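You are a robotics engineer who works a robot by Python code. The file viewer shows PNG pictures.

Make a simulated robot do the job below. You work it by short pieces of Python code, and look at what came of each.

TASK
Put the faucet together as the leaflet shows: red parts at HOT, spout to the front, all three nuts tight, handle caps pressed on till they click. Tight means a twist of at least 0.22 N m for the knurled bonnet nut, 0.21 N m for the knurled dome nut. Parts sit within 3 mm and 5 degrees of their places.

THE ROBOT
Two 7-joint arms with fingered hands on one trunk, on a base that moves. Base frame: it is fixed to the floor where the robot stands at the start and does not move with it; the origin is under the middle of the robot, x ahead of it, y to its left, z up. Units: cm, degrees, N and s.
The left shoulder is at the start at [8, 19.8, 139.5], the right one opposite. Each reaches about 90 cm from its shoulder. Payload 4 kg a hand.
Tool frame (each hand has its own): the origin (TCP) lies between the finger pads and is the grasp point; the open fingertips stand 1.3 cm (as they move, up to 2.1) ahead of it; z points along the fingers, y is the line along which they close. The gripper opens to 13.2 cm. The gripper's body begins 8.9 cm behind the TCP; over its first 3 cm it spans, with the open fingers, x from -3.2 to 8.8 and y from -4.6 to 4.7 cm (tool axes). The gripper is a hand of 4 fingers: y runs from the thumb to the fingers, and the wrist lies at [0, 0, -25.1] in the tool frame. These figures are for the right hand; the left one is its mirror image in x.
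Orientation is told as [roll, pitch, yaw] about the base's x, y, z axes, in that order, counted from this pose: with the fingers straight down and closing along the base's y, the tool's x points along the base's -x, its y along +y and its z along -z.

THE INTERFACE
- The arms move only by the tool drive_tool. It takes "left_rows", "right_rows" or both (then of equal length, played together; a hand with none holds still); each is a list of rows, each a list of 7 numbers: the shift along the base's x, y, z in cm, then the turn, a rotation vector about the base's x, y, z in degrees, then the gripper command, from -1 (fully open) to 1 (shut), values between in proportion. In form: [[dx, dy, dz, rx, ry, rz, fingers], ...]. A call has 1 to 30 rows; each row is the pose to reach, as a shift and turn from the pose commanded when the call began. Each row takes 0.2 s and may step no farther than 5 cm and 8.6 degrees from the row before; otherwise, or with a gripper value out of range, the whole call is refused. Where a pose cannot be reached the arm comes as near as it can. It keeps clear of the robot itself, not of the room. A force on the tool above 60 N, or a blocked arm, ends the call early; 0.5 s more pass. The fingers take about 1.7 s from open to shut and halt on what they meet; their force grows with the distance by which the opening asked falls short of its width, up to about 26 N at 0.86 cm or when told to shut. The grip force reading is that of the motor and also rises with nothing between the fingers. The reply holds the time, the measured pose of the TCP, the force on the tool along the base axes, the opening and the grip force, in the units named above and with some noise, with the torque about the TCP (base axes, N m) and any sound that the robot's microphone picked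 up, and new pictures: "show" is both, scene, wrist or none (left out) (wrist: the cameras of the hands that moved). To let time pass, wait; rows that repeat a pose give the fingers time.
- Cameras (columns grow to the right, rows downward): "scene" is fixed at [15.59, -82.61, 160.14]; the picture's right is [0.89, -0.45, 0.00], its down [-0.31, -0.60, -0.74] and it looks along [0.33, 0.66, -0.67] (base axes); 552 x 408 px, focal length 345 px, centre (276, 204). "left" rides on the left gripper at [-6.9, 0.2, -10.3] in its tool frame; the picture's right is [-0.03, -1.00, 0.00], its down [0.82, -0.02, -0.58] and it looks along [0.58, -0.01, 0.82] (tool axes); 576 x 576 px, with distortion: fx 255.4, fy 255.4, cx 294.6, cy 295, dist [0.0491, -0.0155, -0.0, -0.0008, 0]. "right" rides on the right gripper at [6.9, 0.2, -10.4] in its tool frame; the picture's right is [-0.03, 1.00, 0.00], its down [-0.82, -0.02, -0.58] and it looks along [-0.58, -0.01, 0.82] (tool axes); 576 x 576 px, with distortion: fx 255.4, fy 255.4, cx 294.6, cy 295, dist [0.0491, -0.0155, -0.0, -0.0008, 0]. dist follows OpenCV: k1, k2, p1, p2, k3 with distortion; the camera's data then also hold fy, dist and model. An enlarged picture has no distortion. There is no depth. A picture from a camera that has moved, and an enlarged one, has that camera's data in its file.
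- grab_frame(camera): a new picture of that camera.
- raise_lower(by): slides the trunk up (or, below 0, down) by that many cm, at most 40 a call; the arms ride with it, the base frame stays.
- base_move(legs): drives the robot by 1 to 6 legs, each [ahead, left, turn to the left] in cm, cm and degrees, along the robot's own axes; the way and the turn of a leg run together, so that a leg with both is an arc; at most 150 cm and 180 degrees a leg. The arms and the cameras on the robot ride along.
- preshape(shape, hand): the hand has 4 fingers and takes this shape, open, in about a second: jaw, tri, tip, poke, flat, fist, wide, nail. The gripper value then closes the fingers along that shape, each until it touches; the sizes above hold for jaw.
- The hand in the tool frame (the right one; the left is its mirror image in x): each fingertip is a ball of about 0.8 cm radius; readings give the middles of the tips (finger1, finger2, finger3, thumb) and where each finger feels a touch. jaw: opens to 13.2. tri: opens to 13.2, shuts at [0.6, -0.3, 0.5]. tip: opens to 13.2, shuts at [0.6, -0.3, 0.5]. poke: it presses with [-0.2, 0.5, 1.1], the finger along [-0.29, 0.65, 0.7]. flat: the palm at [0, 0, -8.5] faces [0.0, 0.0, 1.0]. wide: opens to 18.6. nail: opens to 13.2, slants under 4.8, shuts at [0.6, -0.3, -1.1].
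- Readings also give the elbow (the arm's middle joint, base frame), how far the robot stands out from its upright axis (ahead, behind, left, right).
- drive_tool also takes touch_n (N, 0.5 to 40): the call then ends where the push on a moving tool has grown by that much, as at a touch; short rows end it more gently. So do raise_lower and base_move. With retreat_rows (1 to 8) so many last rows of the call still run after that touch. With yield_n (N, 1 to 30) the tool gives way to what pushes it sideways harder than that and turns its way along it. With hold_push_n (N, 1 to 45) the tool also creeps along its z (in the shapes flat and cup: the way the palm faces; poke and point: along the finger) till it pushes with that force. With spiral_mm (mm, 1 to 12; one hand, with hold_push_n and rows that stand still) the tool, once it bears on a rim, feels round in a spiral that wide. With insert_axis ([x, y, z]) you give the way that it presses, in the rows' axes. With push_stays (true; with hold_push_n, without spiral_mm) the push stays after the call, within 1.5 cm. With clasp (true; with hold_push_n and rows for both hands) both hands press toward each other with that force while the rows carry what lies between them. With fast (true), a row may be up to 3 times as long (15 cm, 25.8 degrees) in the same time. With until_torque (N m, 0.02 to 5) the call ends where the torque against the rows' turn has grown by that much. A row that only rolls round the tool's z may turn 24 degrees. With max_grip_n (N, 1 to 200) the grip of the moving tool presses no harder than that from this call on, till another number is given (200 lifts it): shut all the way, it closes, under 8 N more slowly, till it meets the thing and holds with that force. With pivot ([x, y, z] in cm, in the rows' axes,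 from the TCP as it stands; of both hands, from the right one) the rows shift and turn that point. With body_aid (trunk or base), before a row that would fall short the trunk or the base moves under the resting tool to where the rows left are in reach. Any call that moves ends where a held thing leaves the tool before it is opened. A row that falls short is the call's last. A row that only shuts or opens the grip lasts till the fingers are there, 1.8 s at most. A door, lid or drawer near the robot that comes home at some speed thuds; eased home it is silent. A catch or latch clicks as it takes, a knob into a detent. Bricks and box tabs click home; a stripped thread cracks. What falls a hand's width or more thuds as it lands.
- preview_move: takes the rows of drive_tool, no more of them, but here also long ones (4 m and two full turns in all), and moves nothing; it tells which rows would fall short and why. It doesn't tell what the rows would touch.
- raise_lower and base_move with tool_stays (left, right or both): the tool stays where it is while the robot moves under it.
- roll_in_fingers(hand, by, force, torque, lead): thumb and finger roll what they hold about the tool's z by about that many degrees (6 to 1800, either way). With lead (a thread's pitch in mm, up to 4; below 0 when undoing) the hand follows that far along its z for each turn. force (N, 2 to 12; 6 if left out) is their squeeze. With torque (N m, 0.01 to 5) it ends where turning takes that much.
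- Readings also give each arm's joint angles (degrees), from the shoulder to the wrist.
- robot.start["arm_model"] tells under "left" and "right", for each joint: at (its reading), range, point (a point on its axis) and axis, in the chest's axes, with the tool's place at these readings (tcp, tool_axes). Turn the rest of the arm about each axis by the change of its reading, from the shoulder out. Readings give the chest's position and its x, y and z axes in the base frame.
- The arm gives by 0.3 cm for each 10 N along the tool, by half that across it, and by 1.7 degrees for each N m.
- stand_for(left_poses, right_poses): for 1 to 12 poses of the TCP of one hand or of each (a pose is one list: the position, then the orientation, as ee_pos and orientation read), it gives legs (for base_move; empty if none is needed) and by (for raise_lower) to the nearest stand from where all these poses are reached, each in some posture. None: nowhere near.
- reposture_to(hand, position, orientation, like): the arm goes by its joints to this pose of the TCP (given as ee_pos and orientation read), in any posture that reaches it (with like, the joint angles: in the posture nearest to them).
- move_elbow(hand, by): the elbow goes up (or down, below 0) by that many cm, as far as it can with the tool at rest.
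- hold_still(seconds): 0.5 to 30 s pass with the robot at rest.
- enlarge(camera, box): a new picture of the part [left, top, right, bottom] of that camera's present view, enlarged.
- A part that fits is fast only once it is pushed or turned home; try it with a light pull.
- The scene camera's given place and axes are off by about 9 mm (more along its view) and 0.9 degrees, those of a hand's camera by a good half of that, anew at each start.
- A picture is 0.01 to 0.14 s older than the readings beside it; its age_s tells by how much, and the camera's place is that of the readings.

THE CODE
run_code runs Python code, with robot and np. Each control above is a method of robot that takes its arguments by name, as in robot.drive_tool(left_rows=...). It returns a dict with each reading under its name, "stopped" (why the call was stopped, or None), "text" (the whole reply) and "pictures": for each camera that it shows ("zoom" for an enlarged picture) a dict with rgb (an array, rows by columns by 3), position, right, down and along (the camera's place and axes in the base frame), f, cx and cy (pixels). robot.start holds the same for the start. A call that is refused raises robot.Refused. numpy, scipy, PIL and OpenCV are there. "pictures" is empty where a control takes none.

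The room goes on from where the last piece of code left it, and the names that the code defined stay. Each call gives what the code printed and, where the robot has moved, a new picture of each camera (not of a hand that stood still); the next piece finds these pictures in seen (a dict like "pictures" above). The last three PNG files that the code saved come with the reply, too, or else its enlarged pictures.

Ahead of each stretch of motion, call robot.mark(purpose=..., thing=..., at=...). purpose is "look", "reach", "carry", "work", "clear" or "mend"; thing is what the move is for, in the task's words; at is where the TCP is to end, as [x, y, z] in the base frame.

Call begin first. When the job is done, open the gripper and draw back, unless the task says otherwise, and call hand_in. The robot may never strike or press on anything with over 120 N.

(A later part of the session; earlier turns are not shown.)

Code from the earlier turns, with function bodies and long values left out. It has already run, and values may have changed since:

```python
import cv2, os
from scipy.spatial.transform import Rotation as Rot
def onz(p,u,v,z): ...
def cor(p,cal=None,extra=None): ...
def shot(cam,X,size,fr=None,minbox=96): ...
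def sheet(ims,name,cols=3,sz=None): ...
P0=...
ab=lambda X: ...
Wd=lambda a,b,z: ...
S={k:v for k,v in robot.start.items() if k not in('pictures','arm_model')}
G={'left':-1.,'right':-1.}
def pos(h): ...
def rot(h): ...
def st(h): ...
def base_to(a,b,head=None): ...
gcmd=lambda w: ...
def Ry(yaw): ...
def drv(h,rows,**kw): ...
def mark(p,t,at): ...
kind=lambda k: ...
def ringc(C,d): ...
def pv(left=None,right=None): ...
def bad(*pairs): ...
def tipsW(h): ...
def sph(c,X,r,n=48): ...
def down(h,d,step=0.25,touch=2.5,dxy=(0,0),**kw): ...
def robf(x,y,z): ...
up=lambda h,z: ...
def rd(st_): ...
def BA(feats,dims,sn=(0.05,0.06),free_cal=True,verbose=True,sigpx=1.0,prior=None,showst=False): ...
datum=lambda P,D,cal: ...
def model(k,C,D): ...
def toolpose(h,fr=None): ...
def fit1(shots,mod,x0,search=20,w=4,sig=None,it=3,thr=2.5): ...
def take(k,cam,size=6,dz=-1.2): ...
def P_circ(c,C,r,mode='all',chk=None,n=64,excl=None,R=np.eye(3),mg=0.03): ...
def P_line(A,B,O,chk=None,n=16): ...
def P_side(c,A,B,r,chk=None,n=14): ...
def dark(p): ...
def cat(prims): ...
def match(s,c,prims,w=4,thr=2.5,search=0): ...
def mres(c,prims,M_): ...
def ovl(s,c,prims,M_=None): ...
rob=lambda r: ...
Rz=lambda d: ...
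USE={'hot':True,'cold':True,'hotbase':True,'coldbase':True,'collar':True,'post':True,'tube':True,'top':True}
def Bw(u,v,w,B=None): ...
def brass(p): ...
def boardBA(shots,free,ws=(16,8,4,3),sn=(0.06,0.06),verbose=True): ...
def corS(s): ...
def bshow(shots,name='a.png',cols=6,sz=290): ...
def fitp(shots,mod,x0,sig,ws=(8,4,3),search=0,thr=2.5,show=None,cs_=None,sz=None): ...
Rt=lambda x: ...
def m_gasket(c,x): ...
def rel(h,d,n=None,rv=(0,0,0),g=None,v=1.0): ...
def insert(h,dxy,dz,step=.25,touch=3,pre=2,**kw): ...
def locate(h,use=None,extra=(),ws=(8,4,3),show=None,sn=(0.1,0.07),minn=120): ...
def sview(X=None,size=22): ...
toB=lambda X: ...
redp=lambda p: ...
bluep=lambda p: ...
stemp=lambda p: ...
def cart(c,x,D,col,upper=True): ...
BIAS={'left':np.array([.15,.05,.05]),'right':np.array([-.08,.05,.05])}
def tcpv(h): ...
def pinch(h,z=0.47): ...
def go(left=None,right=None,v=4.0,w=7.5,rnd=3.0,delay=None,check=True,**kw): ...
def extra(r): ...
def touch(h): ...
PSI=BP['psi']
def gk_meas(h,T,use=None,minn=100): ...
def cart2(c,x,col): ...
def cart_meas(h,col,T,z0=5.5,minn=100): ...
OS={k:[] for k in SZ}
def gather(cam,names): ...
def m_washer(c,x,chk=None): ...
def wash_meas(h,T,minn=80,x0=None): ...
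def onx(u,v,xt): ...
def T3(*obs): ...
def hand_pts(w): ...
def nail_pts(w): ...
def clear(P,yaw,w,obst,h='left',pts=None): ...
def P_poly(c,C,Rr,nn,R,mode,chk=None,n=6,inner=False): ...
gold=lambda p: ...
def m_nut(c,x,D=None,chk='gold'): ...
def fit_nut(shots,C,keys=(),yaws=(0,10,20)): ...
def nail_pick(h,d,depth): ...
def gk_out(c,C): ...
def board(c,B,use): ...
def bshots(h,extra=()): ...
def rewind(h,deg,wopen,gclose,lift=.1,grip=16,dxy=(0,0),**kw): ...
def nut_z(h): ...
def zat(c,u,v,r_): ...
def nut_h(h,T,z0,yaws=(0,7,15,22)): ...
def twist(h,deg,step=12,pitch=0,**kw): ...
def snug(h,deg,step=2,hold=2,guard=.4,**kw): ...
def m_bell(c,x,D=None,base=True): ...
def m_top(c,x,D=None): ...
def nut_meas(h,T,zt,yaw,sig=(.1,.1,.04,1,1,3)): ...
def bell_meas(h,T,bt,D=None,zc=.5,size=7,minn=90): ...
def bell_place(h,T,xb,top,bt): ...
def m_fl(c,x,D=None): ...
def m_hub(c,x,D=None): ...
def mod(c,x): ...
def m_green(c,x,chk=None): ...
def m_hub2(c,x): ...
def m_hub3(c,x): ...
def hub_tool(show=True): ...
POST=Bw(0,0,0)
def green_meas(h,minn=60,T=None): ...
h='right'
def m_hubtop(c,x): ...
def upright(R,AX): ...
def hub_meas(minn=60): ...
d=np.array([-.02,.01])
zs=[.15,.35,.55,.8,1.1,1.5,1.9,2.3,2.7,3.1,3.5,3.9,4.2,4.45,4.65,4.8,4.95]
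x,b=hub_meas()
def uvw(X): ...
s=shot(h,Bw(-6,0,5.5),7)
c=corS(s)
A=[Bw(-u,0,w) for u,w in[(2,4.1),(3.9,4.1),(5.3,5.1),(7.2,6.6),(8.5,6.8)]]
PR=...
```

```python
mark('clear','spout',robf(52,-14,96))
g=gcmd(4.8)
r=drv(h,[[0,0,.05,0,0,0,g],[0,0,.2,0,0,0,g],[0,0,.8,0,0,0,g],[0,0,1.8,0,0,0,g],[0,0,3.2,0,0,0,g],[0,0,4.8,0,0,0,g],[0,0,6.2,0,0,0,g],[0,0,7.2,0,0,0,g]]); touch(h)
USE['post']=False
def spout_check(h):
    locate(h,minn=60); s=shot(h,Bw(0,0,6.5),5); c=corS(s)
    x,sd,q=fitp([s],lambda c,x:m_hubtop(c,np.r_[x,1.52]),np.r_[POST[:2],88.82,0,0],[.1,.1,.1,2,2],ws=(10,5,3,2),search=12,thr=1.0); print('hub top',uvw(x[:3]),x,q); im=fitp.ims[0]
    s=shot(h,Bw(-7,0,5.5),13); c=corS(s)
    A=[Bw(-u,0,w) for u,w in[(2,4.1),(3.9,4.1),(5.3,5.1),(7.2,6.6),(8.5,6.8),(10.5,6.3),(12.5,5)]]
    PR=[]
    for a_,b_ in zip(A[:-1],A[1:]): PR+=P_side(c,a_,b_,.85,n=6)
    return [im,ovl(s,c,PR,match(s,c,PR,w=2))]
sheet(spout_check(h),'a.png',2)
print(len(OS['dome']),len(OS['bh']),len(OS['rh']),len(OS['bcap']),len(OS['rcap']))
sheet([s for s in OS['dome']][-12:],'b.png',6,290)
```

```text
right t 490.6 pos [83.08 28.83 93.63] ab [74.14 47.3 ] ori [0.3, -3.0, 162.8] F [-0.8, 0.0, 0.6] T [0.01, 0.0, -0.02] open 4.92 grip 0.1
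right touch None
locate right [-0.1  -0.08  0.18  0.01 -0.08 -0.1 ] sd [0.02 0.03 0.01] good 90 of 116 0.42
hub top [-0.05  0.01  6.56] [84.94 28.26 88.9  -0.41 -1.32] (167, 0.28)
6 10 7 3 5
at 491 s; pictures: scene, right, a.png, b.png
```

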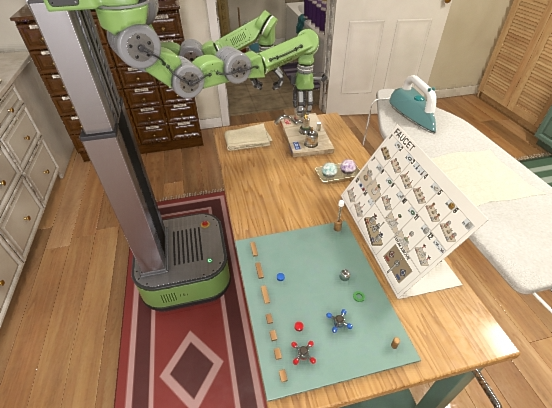

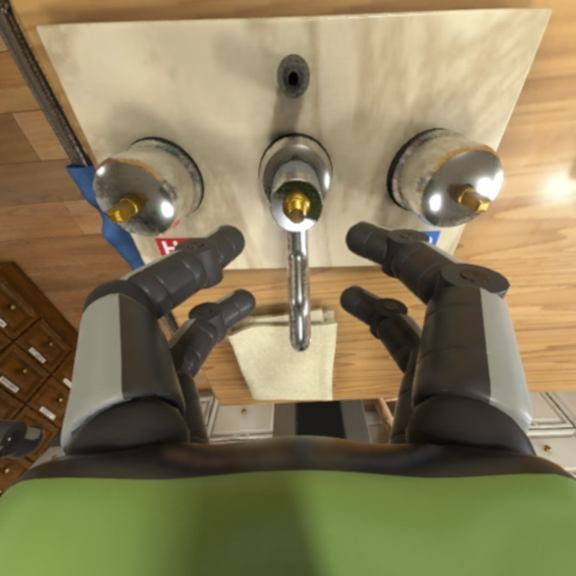

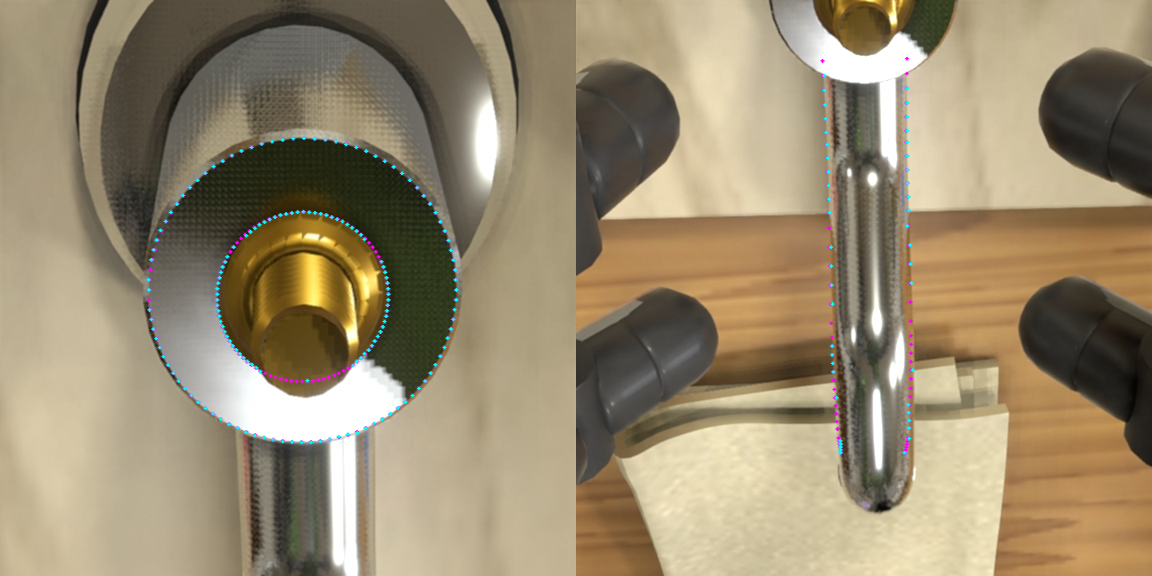

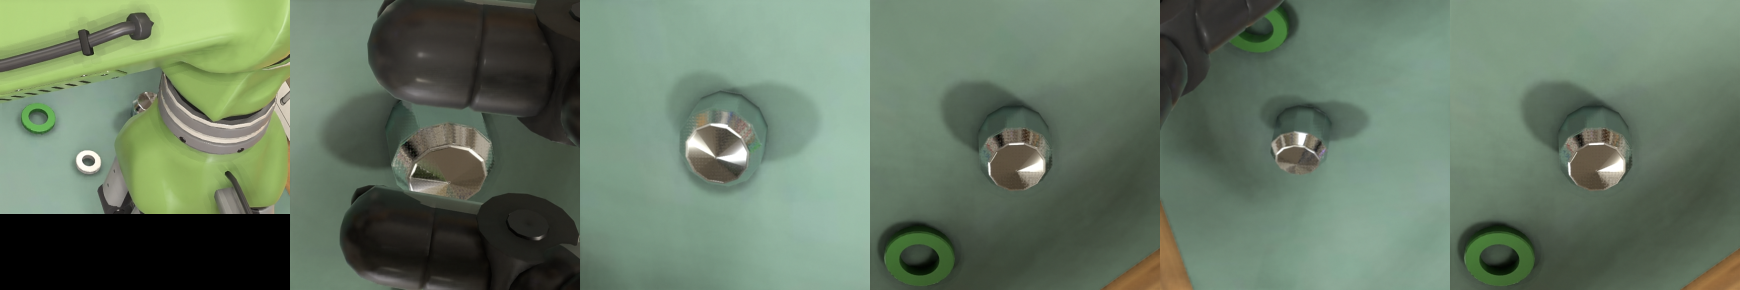

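```python
ds=OS['dome']
for s in ds[1:]: print(s['cam'],s['st'],cor(s)['position'],s['f'])
crop=lambda s,l,t,w: cv2.resize(s['rgb'][t:t+w,l:l+w],(576,576),interpolation=cv2.INTER_CUBIC)
sheet([crop(ds[1],150,160,288),crop(ds[2],144,144,288),crop(ds[3],144,144,288),crop(ds[4],144,144,288)],'a.png',2)
```

```text
left 49 [ 55.65 -27.1   98.63] 1536.2
right 68 [ 48.85 -48.95 107.07] 1544.0
left 160 [ 47.48 -29.04 106.85] 1536.2
right 160 [ 43.36 -67.52 106.95] 1541.4
left 160 [ 47.48 -29.04 106.85] 1536.2
at 491 s; pictures: a.png
```

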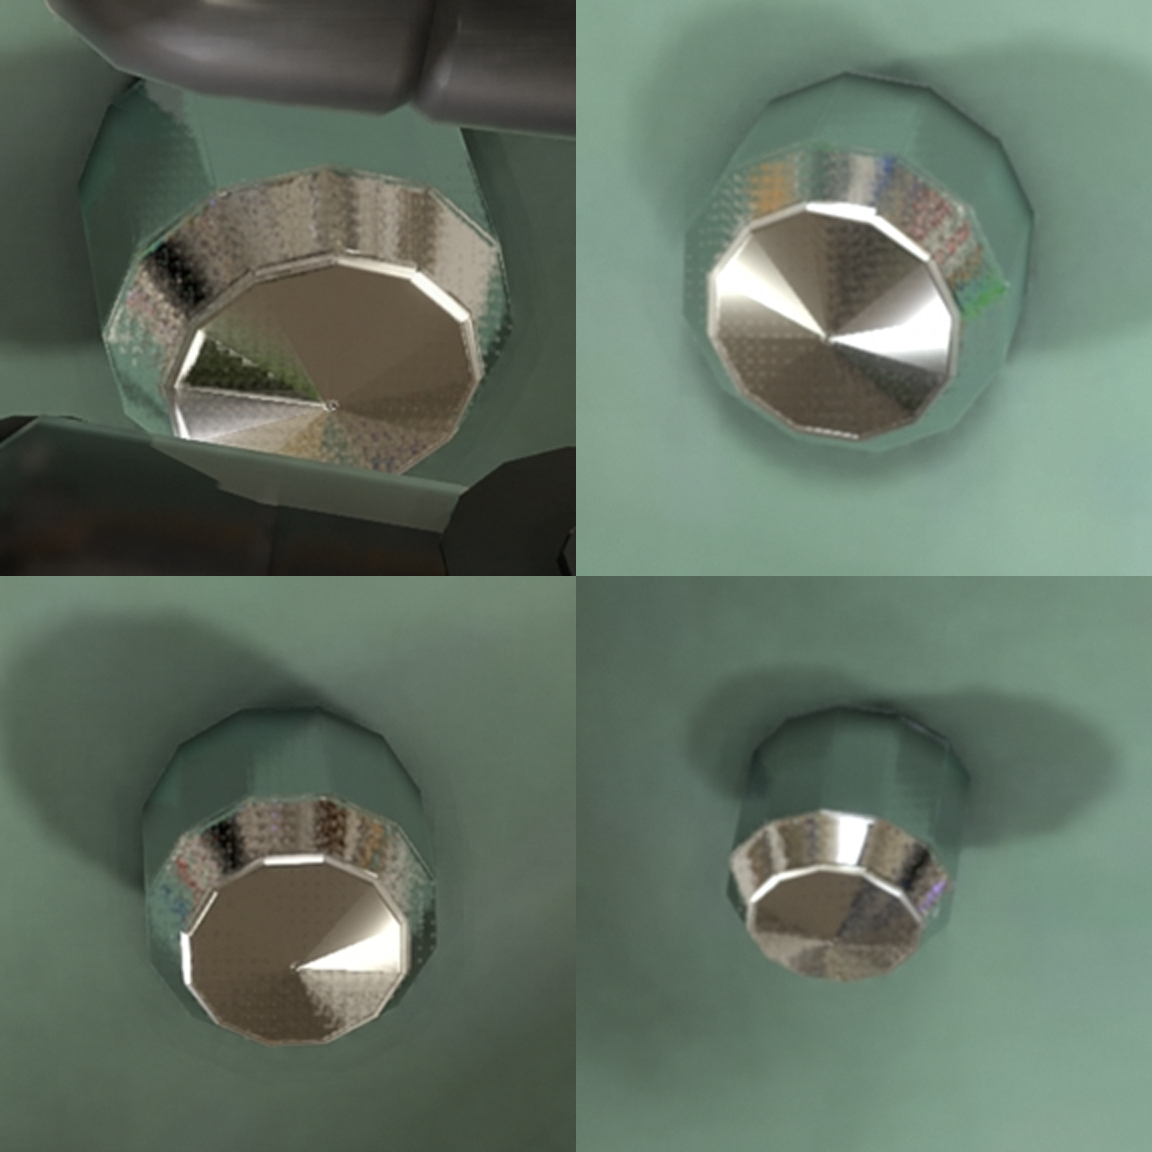

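```python
obs=[(ds[1],(316.5,362.5)),(ds[2],(270,313)),(ds[3],(292.5,339.5)),(ds[4],(272.5,327))]
AP,e=T3(*obs); print(AP,e,ab(AP))
# vertices by hand, each view on its own axis (apex ray at common height)
for s,ap,pts in [(ds[3],(292.5,339.5),dict(bot=[(246,706),(320,706),(385,738),(178,745),(142,808)],sh=[(252,797),(328,795),(395,826),(183,836)],top=[(262,857),(324,855),(378,881),(212,886),(185,1000),(408,988)]))]:
    c=cor(s); A=onz(c,*ap,AP[2])
    for k,v in pts.items():
        for z in {'bot':[80.75,80.9],'sh':[82.2,82.4,82.6],'top':[82.9,83.05,83.2]}[k]:
            X=np.array([onz(c,144+u/2,144+(w-576)/2,z) for u,w in v])-A
            print(k,z,np.hypot(X[:,0],X[:,1]).round(2),(np.degrees(np.arctan2(X[:,1],X[:,0]))%30).round(1))
```

```text
[ 56.97 -40.8   83.29] [0.04 0.12 0.03 0.13] [ 64.87 -26.48  83.29]
bot 80.75 [1.38 1.36 1.38 1.36 1.37] [16.8 17.  16.3 19.1 21.7]
bot 80.9 [1.46 1.44 1.42 1.42 1.39] [16.3 18.3 19.1 16.9 18.3]
sh 82.2 [1.22 1.21 1.26 1.26] [19.6 16.2 12.8 24.7]
sh 82.4 [1.33 1.31 1.32 1.34] [18.6 18.3 17.2 20.9]
sh 82.6 [1.44 1.42 1.39 1.42] [17.8 20.1 21.2 17.5]
top 82.9 [0.98 0.97 0.99 0.99 1.16 1.18] [20.4 17.2 13.5 21.9  2.4  6.7]
top 83.05 [1.07 1.06 1.04 1.06 1.12 1.12] [19.4 19.1 17.7 18.4 27.9 10.8]
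top 83.2 [1.16 1.14 1.1  1.13 1.09 1.08] [18.5 20.8 21.6 15.3 23.2 15.3]
at 491 s; pictures: none, as the robot has not moved
```

```python
DD=dict(R1=1.41,h1=1.8,R2=1.11,h2=2.36,h3=2.54)
def m_dome(c,x,D=None,parts='bst'):
    D=D or DD; R=Rt(x[3:5])@Rot.from_euler('z',x[5],degrees=True).as_matrix(); o=np.array(x[:3]); z=R[:,2]; P=[]
    if 'b' in parts: P+=P_poly(c,o+z*.06,D['R1'],12,R,'near',None,n=5)
    if 's' in parts: P+=P_poly(c,o+z*D['h1'],D['R1'],12,R,'near',None,n=5)
    if 't' in parts: P+=P_poly(c,o+z*D['h2'],D['R2'],12,R,'all',None,n=5)
    return P
ims=[]; xs=[]
for s,ap in obs[1:]:
    A=onz(cor(s),*ap,AP[2])
    f=lambda c,x: m_dome(c,np.r_[x[0],x[1],80.75,0,0,x[2]],dict(R1=x[3],h1=x[4],R2=x[5],h2=x[6]))
    x,sd,q=fitp([s],f,[A[0],A[1],18.5,1.41,1.8,1.11,2.36],[.05,.05,3,.05,.1,.05,.1],ws=(5,3,2),thr=1.0); print(x,q); xs.append(x); ims.append(cv2.resize(fitp.ims[0][144:432,144:432],(576,576)))
sheet(ims,'a.png',3)
g2=P0['g2']; DOME=np.r_[AP[:2],80.75]; BH=Wd(58.3,-38.6,82)
OB3={'dome':(DOME,1.42,83.3),'bh':(BH,3.85,82.9),'peg':(Wd(68.5,-47.2,0),.9,84.2),'g2':(g2,1.5,81.2),'holder':(P0['holder'],1.2,84.2),'knob':(P0['knob'],.9,92.3)}
for yaw in range(0,60,8):
    P=np.r_[(g2-Ry(yaw)@[-1.8,0,0])[:2],80.5]; print('L',yaw,clear(P,yaw,4.4,{k:v for k,v in OB3.items() if k!='g2'},'left',nail_pts))
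for yaw in (48.5-15,63.5,93.5,123.5,153.5,183.5):
    P=np.r_[(DOME-Ry(yaw)@[1.8,0,0])[:2],82.3]; print('R',yaw,clear(P,yaw,4.2,{k:v for k,v in OB3.items() if k!='dome'},'right'))
```

```text
[ 56.9  -40.67  18.65   1.39   1.88   1.07   2.32] (85, 0.47)
[ 56.99 -40.83  18.75   1.41   1.77   1.03   2.35] (87, 0.41)
[ 57.09 -40.88  18.61   1.39   1.74   1.     2.33] (93, 0.45)
L 0 {'dome': -1.24, 'bh': 0.53, 'peg': 6.01, 'holder': 16.41, 'knob': 16.58}
L 8 {'dome': -0.89, 'bh': 1.03, 'peg': 5.72, 'holder': 16.89, 'knob': 17.06}
L 16 {'dome': -0.18, 'bh': 1.56, 'peg': 5.27, 'holder': 17.5, 'knob': 17.67}
L 24 {'dome': 0.6, 'bh': 1.81, 'peg': 5.06, 'holder': 18.2, 'knob': 18.02}
L 32 {'dome': 1.4, 'bh': 1.24, 'peg': 5.13, 'holder': 18.58, 'knob': 17.47}
L 40 {'dome': 2.19, 'bh': 0.76, 'peg': 5.48, 'holder': 18.15, 'knob': 17.01}
L 48 {'dome': 2.88, 'bh': 0.18, 'peg': 6.05, 'holder': 17.81, 'knob': 16.65}
L 56 {'dome': 3.47, 'bh': -0.56, 'peg': 6.78, 'holder': 17.57, 'knob': 16.39}
R 33.5 {'bh': 8.54, 'peg': 15.37, 'g2': 2.38, 'holder': 10.82, 'knob': 10.77}
R 63.5 {'bh': 8.48, 'peg': 15.82, 'g2': 3.86, 'holder': 12.79, 'knob': 11.96}
R 93.5 {'bh': 6.44, 'peg': 15.41, 'g2': 4.72, 'holder': 10.65, 'knob': 10.58}
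R 123.5 {'bh': 5.0, 'peg': 16.5, 'g2': 3.23, 'holder': 10.01, 'knob': 9.92}
R 153.5 {'bh': 4.35, 'peg': 14.61, 'g2': 1.86, 'holder': 11.07, 'knob': 11.0}
R 183.5 {'bh': 3.62, 'peg': 13.98, 'g2': 1.46, 'holder': 12.03, 'knob': 11.99}
at 491 s; pictures: a.png
```

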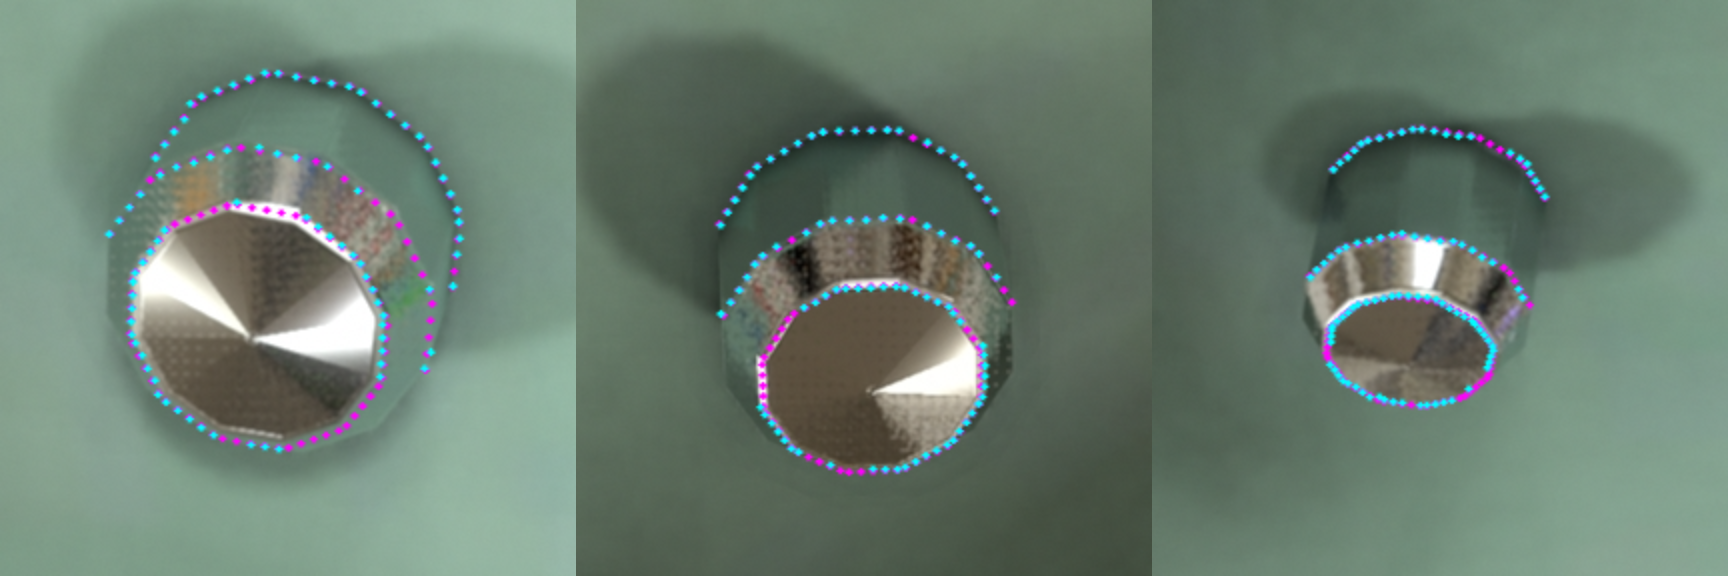

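```python
DD=dict(R1=1.40,h1=1.78,R2=1.05,h2=2.33,h3=2.54)
mark('reach','second green ring and dome nut',np.r_[g2[:2],83])
go(None,[(up('right',95),None,None),(robf(53,-16,96.5),183.7,gcmd(4.4))])
base_to(11.8,-30)
gather('left',['bh','rh','rcap','bcap','dome']); gather('right',['bh','rh','rcap','bcap','dome'])
h='left'; s=shot(h,g2,6)
x,sd,q=fitp([s],m_green,np.r_[g2[:2],81.19,0,0],[.4,.4,.02,.3,.3],ws=(10,5,3),search=20); print(x,sd,q)
sheet([fitp.ims[0]],'a.png',1)
```

```text
right t 493.0 pos [69.38 14.15 96.31] ab [64.21 29.84] ori [0.2, -0.1, -176.1] F [0.6, -0.6, -0.4] T [0.01, 0.01, 0.03] open 4.32 grip 0.0
base [ 12.81 -27.44] -12.3 chest [6.41, -29.92, 129.79]
[ 56.65 -47.71  81.19   0.01  -0.04] [0.01 0.02 0.02 0.25 0.28] (120, 0.11)
at 498 s; pictures: scene, right, left, a.png
```

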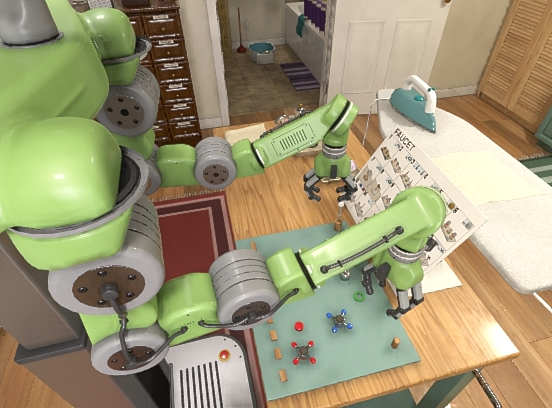

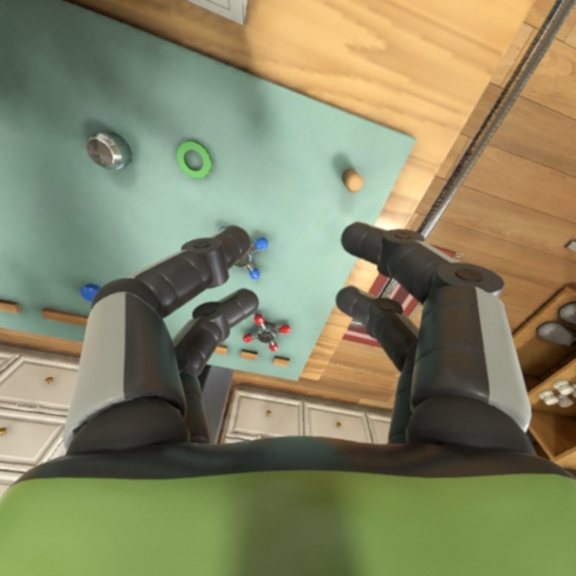

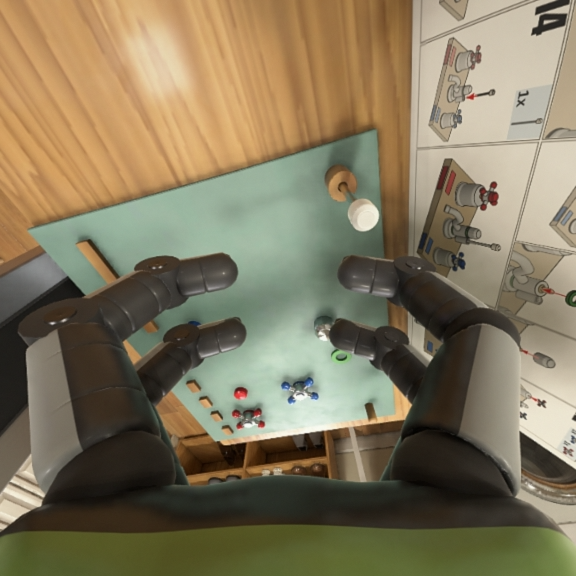

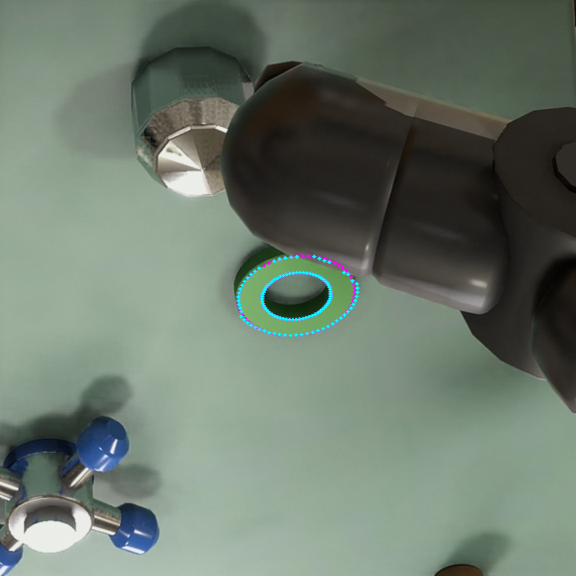

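```python
g2=x[:3].copy(); h='right'
s=shot(h,DOME+[0,0,1.3],5); x,sd,q=fitp([s],lambda c,x:m_dome(c,np.r_[x[:2],80.75,0,0,x[2]]),[DOME[0],DOME[1],18.7],[.3,.3,2],ws=(8,4,2),search=16,thr=1.0); print(x,q); im=fitp.ims[0]
yr=x[2]+165; TR=np.r_[(np.r_[x[:2],0]-Ry(yr)@[1.8,0,0])[:2]+(pos(h)-tcpv(h)[0])[:2],85.3]
Rw=[(np.r_[TR[:2],90],yr,None),(TR,yr,None)]
print(pos('left'),ab(pos('left')),TR,pv(None,Rw),pv(None,Rw+[(np.r_[TR[:2],82.3],yr,None)]))
sheet([im],'a.png',1)
```

```text
[ 56.88 -40.8   18.16] (74, 0.84)
[ 60.53 -24.87  96.41] [ 64.65 -10.17  96.41] [ 55.33 -41.09  85.3 ] every row is in reach every row is in reach
at 498 s; pictures: scene, a.png
```

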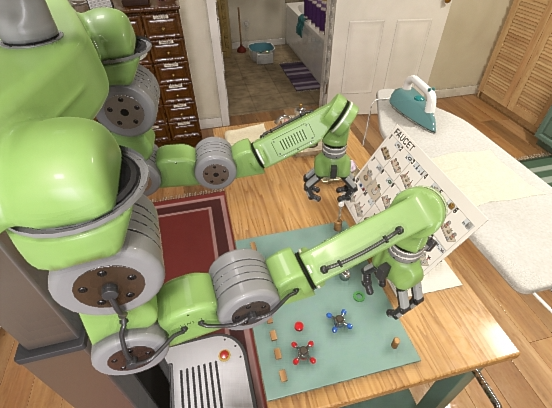

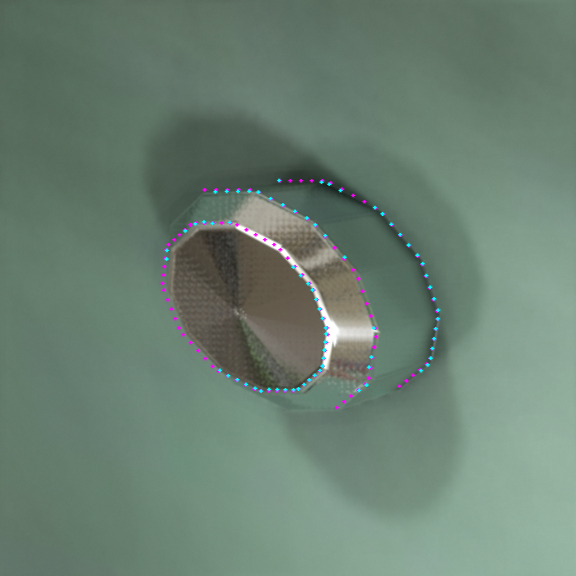

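```python
yr=183.6; TR[2]=83.4
mark('reach','dome nut',np.r_[TR[:2],82.3])
go(None,[(np.r_[TR[:2],89],yr,None),(TR,yr,None)])
s=shot(h,DOME+[0,0,1.3],5)
f=lambda c,x: m_dome(c,np.r_[x[0],x[1],x[7],0,0,x[2]],dict(R1=x[3],h1=x[4],R2=x[5],h2=x[6]))
x,sd,q=fitp([s],f,[56.9,-40.8,18.6,1.40,1.78,1.05,2.33,80.75],[.3,.3,2,.02,.08,.04,.08,.03],ws=(10,5,3,2),search=24,thr=1.0); print(x,sd,q,'need',x[:2]-pinch(h,0)[:2]); im=fitp.ims[0]
sheet([im,s],'a.png',2); print(S['right_fingertips'],tcpv(h)[0]-pos(h))
```

```text
right t 499.8 pos [ 55.41 -40.8   83.24] ab [ 63.36 -26.85] ori [0.1, 0.0, -176.4] F [0.4, -0.4, 0.8] T [-0.02, -0.02, 0.02] open 4.32 grip 0.0
[ 56.81 -40.77  19.09   1.4    1.6    1.02   2.23  80.74] [0.02 0.   0.62 0.01 0.02 0.   0.03 0.03] (95, 0.5) need [-0.17 -0.03]
[[1.75, 2.99, 0.49], [-1.82, 3.03, 0.53], [-1.83, -3.0, 0.42], [1.79, -2.99, 0.58]] [-0.22 -0.05 -0.05]
at 500 s; pictures: scene, right, a.png
```

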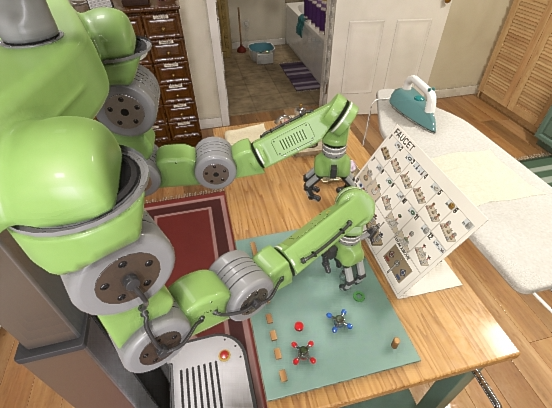

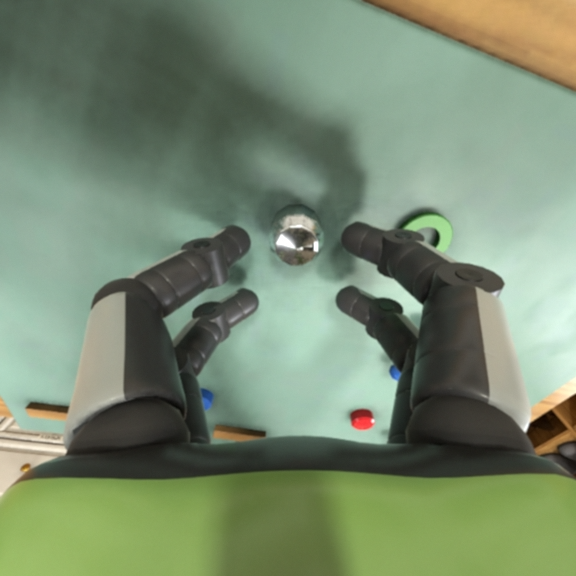

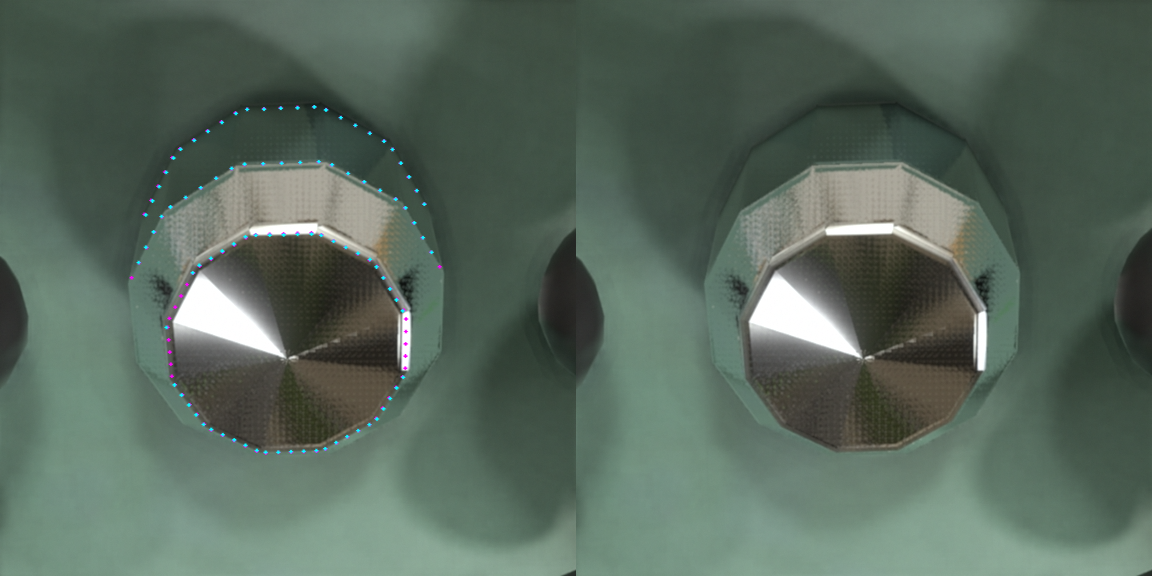

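```python
d=np.array([-.12,-.03]); dz=82.3-tcpv(h)[0][2]; g=gcmd(3.7)
r=drv(h,[[d[0]*.6,d[1]*.6,dz*.35,0,0,.2,G[h]],[d[0],d[1],dz*.75,0,0,.4,g],[d[0],d[1],dz,0,0,.4,g],[d[0],d[1],dz,0,0,.4,g],[d[0],d[1],dz,0,0,.4,1],[d[0],d[1],dz,0,0,.4,1]],max_grip_n=14); touch(h); print(S['right_fingertips'])
mark('carry','dome nut',robf(52,-20,96))
r=drv(h,[[0,0,z,0,0,0,1] for z in(.4,1.2,2.4,3.6)]); touch(h)
def dome_fit(h,x0,reg=False,sig=(.2,.2,.1,3,3,3),search=16,parts='bst'):
    s=shot(h,np.array(x0[:3])+[0,0,1.3],5); c=corS(s) if reg else cor(s)
    x,sd,q=fitp([s],lambda c,x:m_dome(c,x,None,parts),x0,sig,ws=(10,5,3,2),search=search,thr=1.0,cs_=[c]); return x,sd,q,c['position']-cor(s)['position']
DD=dict(R1=1.40,h1=1.70,R2=1.03,h2=2.30,h3=2.5)
x,sd,q,_=dome_fit(h,np.r_[pinch(h,1.55),0,0,19]); print(x,sd,q,rot(h).T@(x[:3]-tcpv(h)[0])); sheet([fitp.ims[0]],'a.png',1)
```

```text
right t 501.9 pos [ 55.33 -40.93  82.52] ab [ 63.31 -26.99] ori [0.0, -0.1, -175.9] F [0.3, 0.3, -0.9] T [0.01, 0.02, 0.01] open 1.7 grip 0.1
right touch [[1.75, 1.26, 0.48], None, None, [1.83, -1.42, 0.69]]
[[1.76, 2.08, 0.43], [-1.82, 0.88, 0.59], [-1.76, -1.04, 0.48], [1.76, -2.07, 0.63]]
right t 503.2 pos [ 55.07 -40.98  86.03] ab [ 63.07 -27.1 ] ori [0.0, -0.1, -175.9] F [0.1, 0.0, -0.9] T [-0.02, 0.03, 0.0] open 1.53 grip 13.2
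right touch [[1.81, 1.41, 0.46], None, None, [1.82, -1.36, 0.44]]
[ 56.73 -41.01  84.27  -0.26  -1.45  19.31] [0.01 0.01 0.02 0.23 0.22 0.73] (84, 0.47) [1.82 0.06 1.76]
at 503 s; pictures: scene, right, a.png
```

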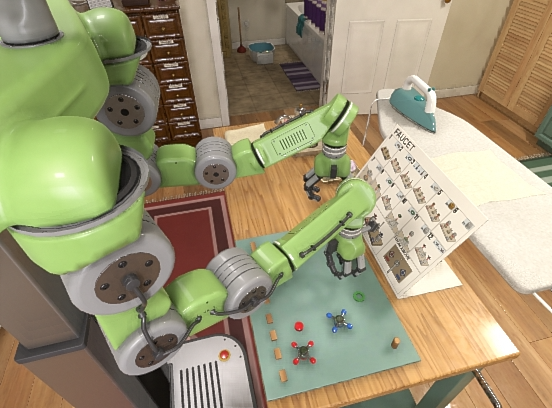

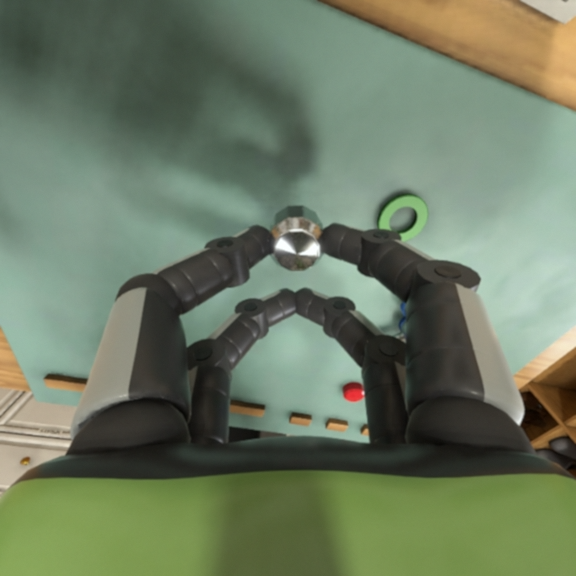

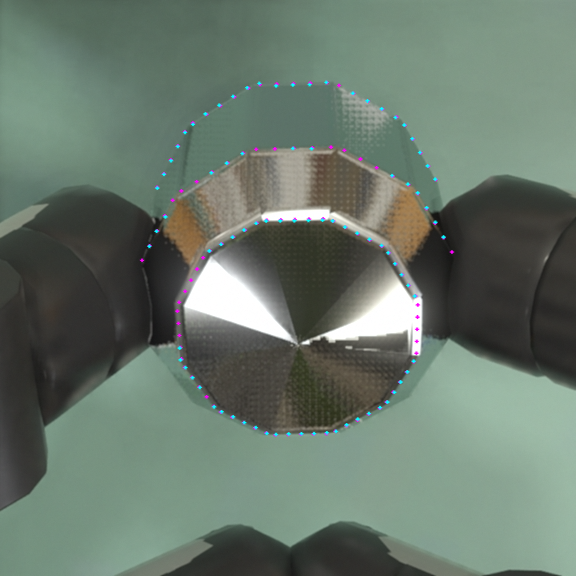

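```python
DT=rot(h).T@(x[:3]-tcpv(h)[0])
s=shot('right',g2,5); xg,sd,q=fitp([s],m_green,np.r_[g2[:2],81.19,0,0],[.4,.4,.02,.3,.3],ws=(10,5,3),search=20); print(xg,q)
gather('right',['bh','rcap','rh'])
g2e=(g2[:2]+xg[:2]+P0['g2'][:2])/3; yl=30
TL=np.r_[(np.r_[g2e,0]-Ry(yl)@[-1.8,0,0])[:2],82.4]
Lw=[(Wd(64.5,-22,96),45,None),(np.r_[TL[:2],88],yl,gcmd(4.4)),(TL,yl,gcmd(4.4))]
Rw=[(up('right',90)+[-1,-1,0],None,None),(robf(51,-24,96),185,None)]
print(TL,pv(Lw,Rw))
```

```text
[ 56.52 -47.76  81.2   -0.16   0.09] (110, 0.53)
[ 55.04 -48.57  82.4 ] every row is in reach
at 503 s; pictures: scene, 1720_zoom.png, 1721_zoom.png, 1722_zoom.png
```

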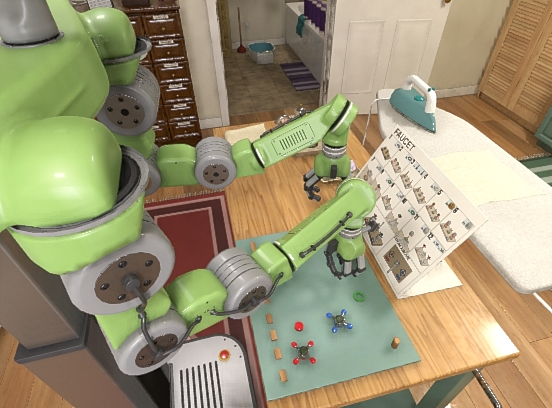

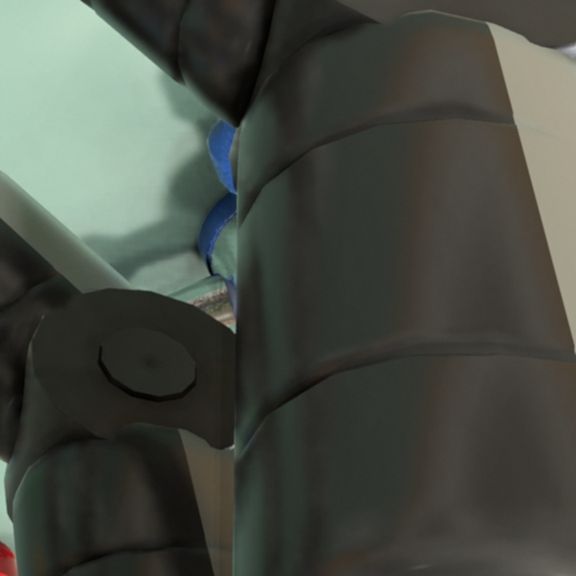

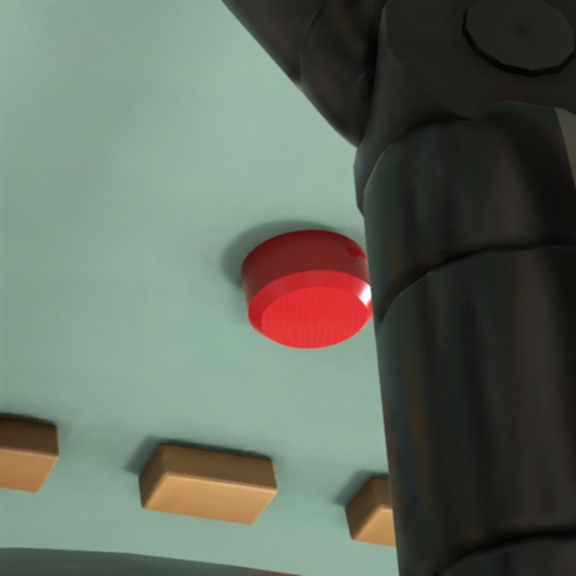

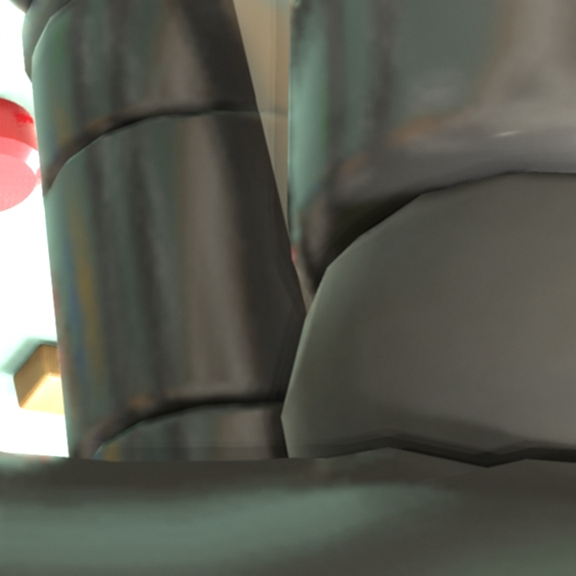

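```python
mark('reach','second green ring',np.r_[TL[:2],80.5])
go(Lw,Rw,delay={'left':2})
h='left'
sl=shot(h,g2,5); x,sd,q=fitp([sl],m_green,np.r_[g2e,81.19,0,0],[.4,.4,.02,.3,.3],ws=(14,6,3),search=30); print(x,sd,q)
dl=x[:2]-pinch(h,0)[:2]; print('need',dl); sheet([fitp.ims[0]],'a.png',1)
gather('left',['bh','rh','rcap']); gather('right',['bh','rh','rcap'])
```

```text
left t 506.8 pos [ 55.02 -48.57  82.49] ab [ 64.78 -34.5 ] ori [-0.1, 0.0, 30.1] F [0.5, 0.0, -0.1] T [-0.01, 0.01, -0.01] open 4.25 grip 0.0
right t 506.8 pos [ 50.99 -64.04  96.12] ab [ 64.44 -50.48] ori [-0.2, 0.1, -175.3] F [0.8, 0.0, -1.2] T [0.0, 0.04, -0.02] open 1.53 grip 13.9
[ 56.75 -47.71  81.18  -0.    -0.08] [0.01 0.   0.02 0.27 0.26] (127, 0.56)
need [0.27 0.06]
at 507 s; pictures: scene, right, left, a.png
```

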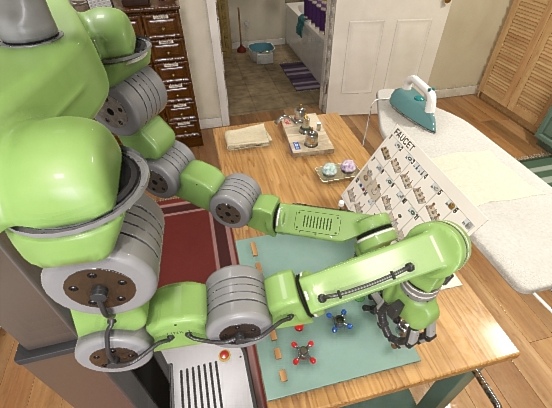

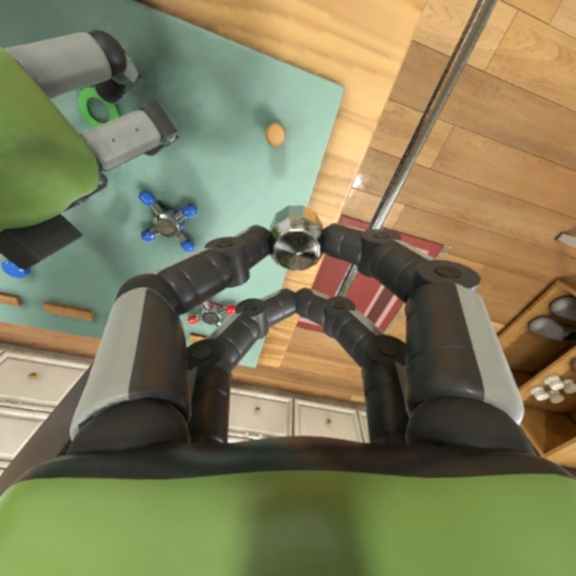

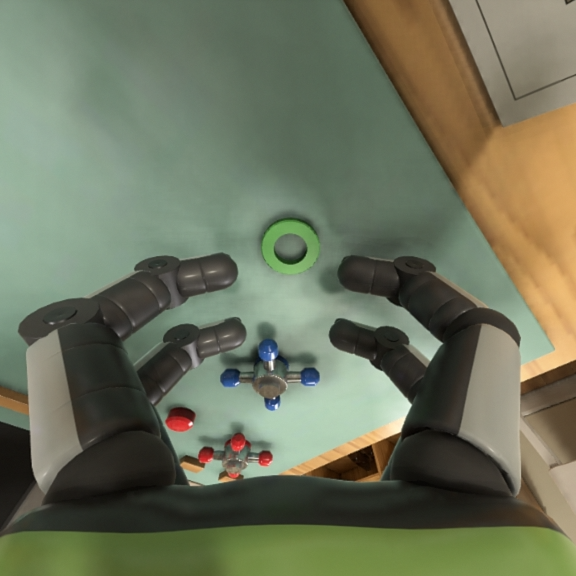

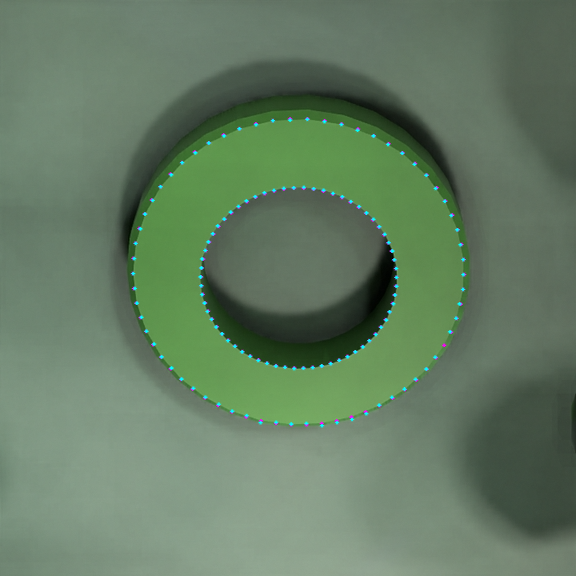

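```python
nail_pick(h,dl,2.45)
s=shot(h,pinch(h,-.6),5); x,sd,q=fitp([s],m_green,np.r_[pinch(h,-.55),0,0],[.3,.3,.2,6,6],ws=(12,6,3),search=20,cs_=[cor(s)])
GT=rot(h).T@(x[:3]-tcpv(h)[0]); print('ring in tool',GT,x[3:],sd,q); sheet([fitp.ims[0]],'a.png',1)
gather('left',['bh','rh'])
```

```text
STOPPED: stopped in row 10 (left hand): the force on the tool changed by as much as was asked; the commanded pose now lies on the row's line, as far along as the tool got
left t 509.3 pos [ 55.21 -48.54  80.64] ab [ 64.96 -34.42] ori [0.0, 0.0, 30.1] F [0.2, -1.5, -0.2] T [0.0, 0.0, -0.05] open 4.29 grip 0.1
left touch [[-1.79, 2.53, -0.28], None, None, None]
left t 511.6 pos [ 55.25 -48.57  80.59] ab [ 65.   -34.44] ori [-0.1, -0.1, 30.1] F [0.9, -2.1, 3.2] T [0.05, -0.06, -0.01] open 1.29 grip 5.0
left touch [[-1.95, 1.37, -0.79], None, None, [-1.93, -1.49, -0.79]]
left t 512.8 pos [ 55.33 -48.49  82.95] ab [ 65.06 -34.35] ori [-0.1, -0.1, 30.0] F [-0.3, 0.2, -0.1] T [0.01, 0.02, 0.01] open 1.09 grip 4.8
left touch [[-1.8, 1.42, -0.42], None, None, [-1.83, -1.51, -0.26]]
[[-1.82, 1.9, -1.16], [1.82, 0.66, -1.25], [1.82, -0.57, -1.06], [-1.95, -1.98, -1.02]]
ring in tool [-1.73 -0.07 -0.5 ] [0.84 0.79] [0.02 0.01 0.04 0.67 0.7 ] (101, 0.45)
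at 513 s; pictures: scene, left, a.png
```

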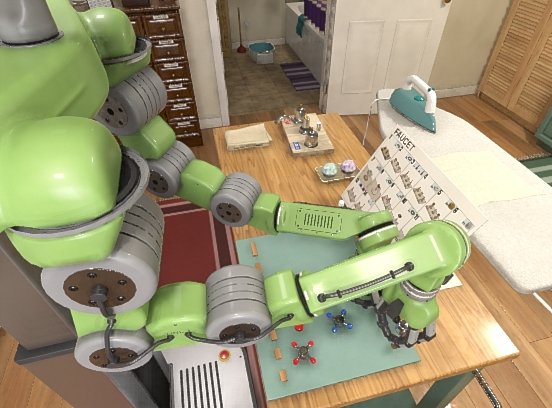

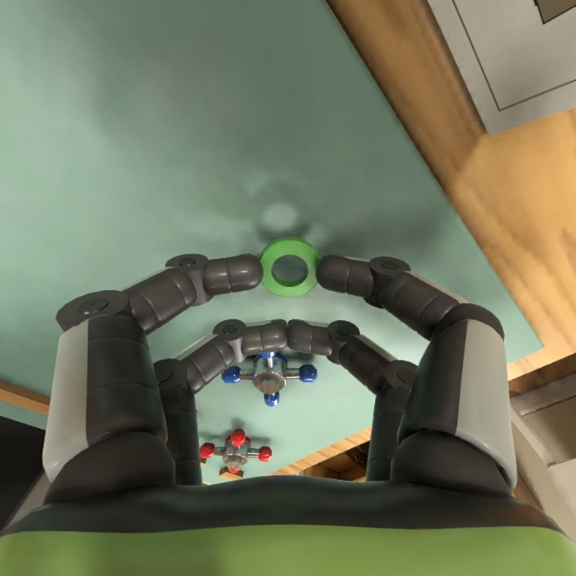

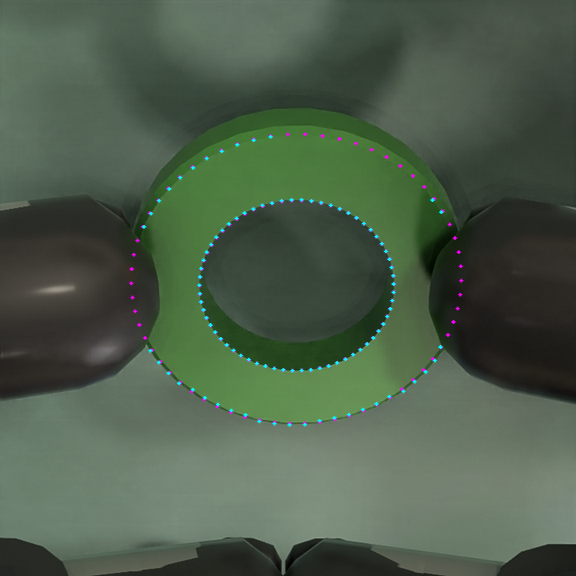

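```python
mark('carry','second green ring and dome nut',Bw(-12,0,13))
go([(up('left',89)+[-1,1,0],None,None),(robf(50,6,96.5),PSI,None)],[(robf(51,-17,96.5),192,None)],delay={'right':3})
base_to(11.5,47)
touch('left'); touch('right'); st('left'); st('right')
locate(h,minn=40)
T=np.r_[(POST-Ry(PSI)@GT)[:2]-(Ry(PSI)@BIAS[h])[:2],91.3]
print(T,BIAS,pv([(np.r_[T[:2],94],PSI,None),(T,PSI,None)]))
```

```text
left t 515.5 pos [ 56.29 -34.48  96.52] ab [ 62.75 -20.5 ] ori [0.1, 0.3, -17.1] F [0.0, 0.1, -0.8] T [0.0, 0.0, 0.0] open 1.09 grip 5.0
right t 515.5 pos [ 52.33 -56.9   96.52] ab [ 64.09 -43.22] ori [0.1, -0.1, -168.0] F [-0.2, 0.7, 0.4] T [0.0, 0.0, -0.02] open 1.53 grip 14.3
base [11.52 46.06] -13.4 chest [22.41, 41.98, 129.68]
left touch [[-1.77, 1.4, -0.34], None, None, [-1.81, -1.56, -0.3]]
right touch [[1.88, 1.5, 0.42], None, None, [1.82, -1.35, 0.52]]
left t 520.1 pos [71.98 36.28 96.39] ab [61.61 51.97] ori [0.1, 0.3, -18.3] F [-0.2, 0.7, 0.2] T [-0.02, 0.05, -0.01] open 1.09 grip 4.9
right t 520.1 pos [67.65 13.8  96.68] ab [62.61 29.1 ] ori [0.0, -0.1, -169.3] F [0.3, 0.4, -1.2] T [-0.02, 0.04, 0.04] open 1.53 grip 13.7
locate left [-0.05  0.08  0.17 -0.03 -0.04  0.02] sd [0.03 0.03 0.03] good 79 of 87 0.17
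[83.48 28.72 91.3 ] {'left': array([0.15, 0.05, 0.05]), 'right': array([-0.08,  0.05,  0.05])} every row is in reach
at 520 s; pictures: scene, right, left, 1755_zoom.png, 1756_zoom.png
```

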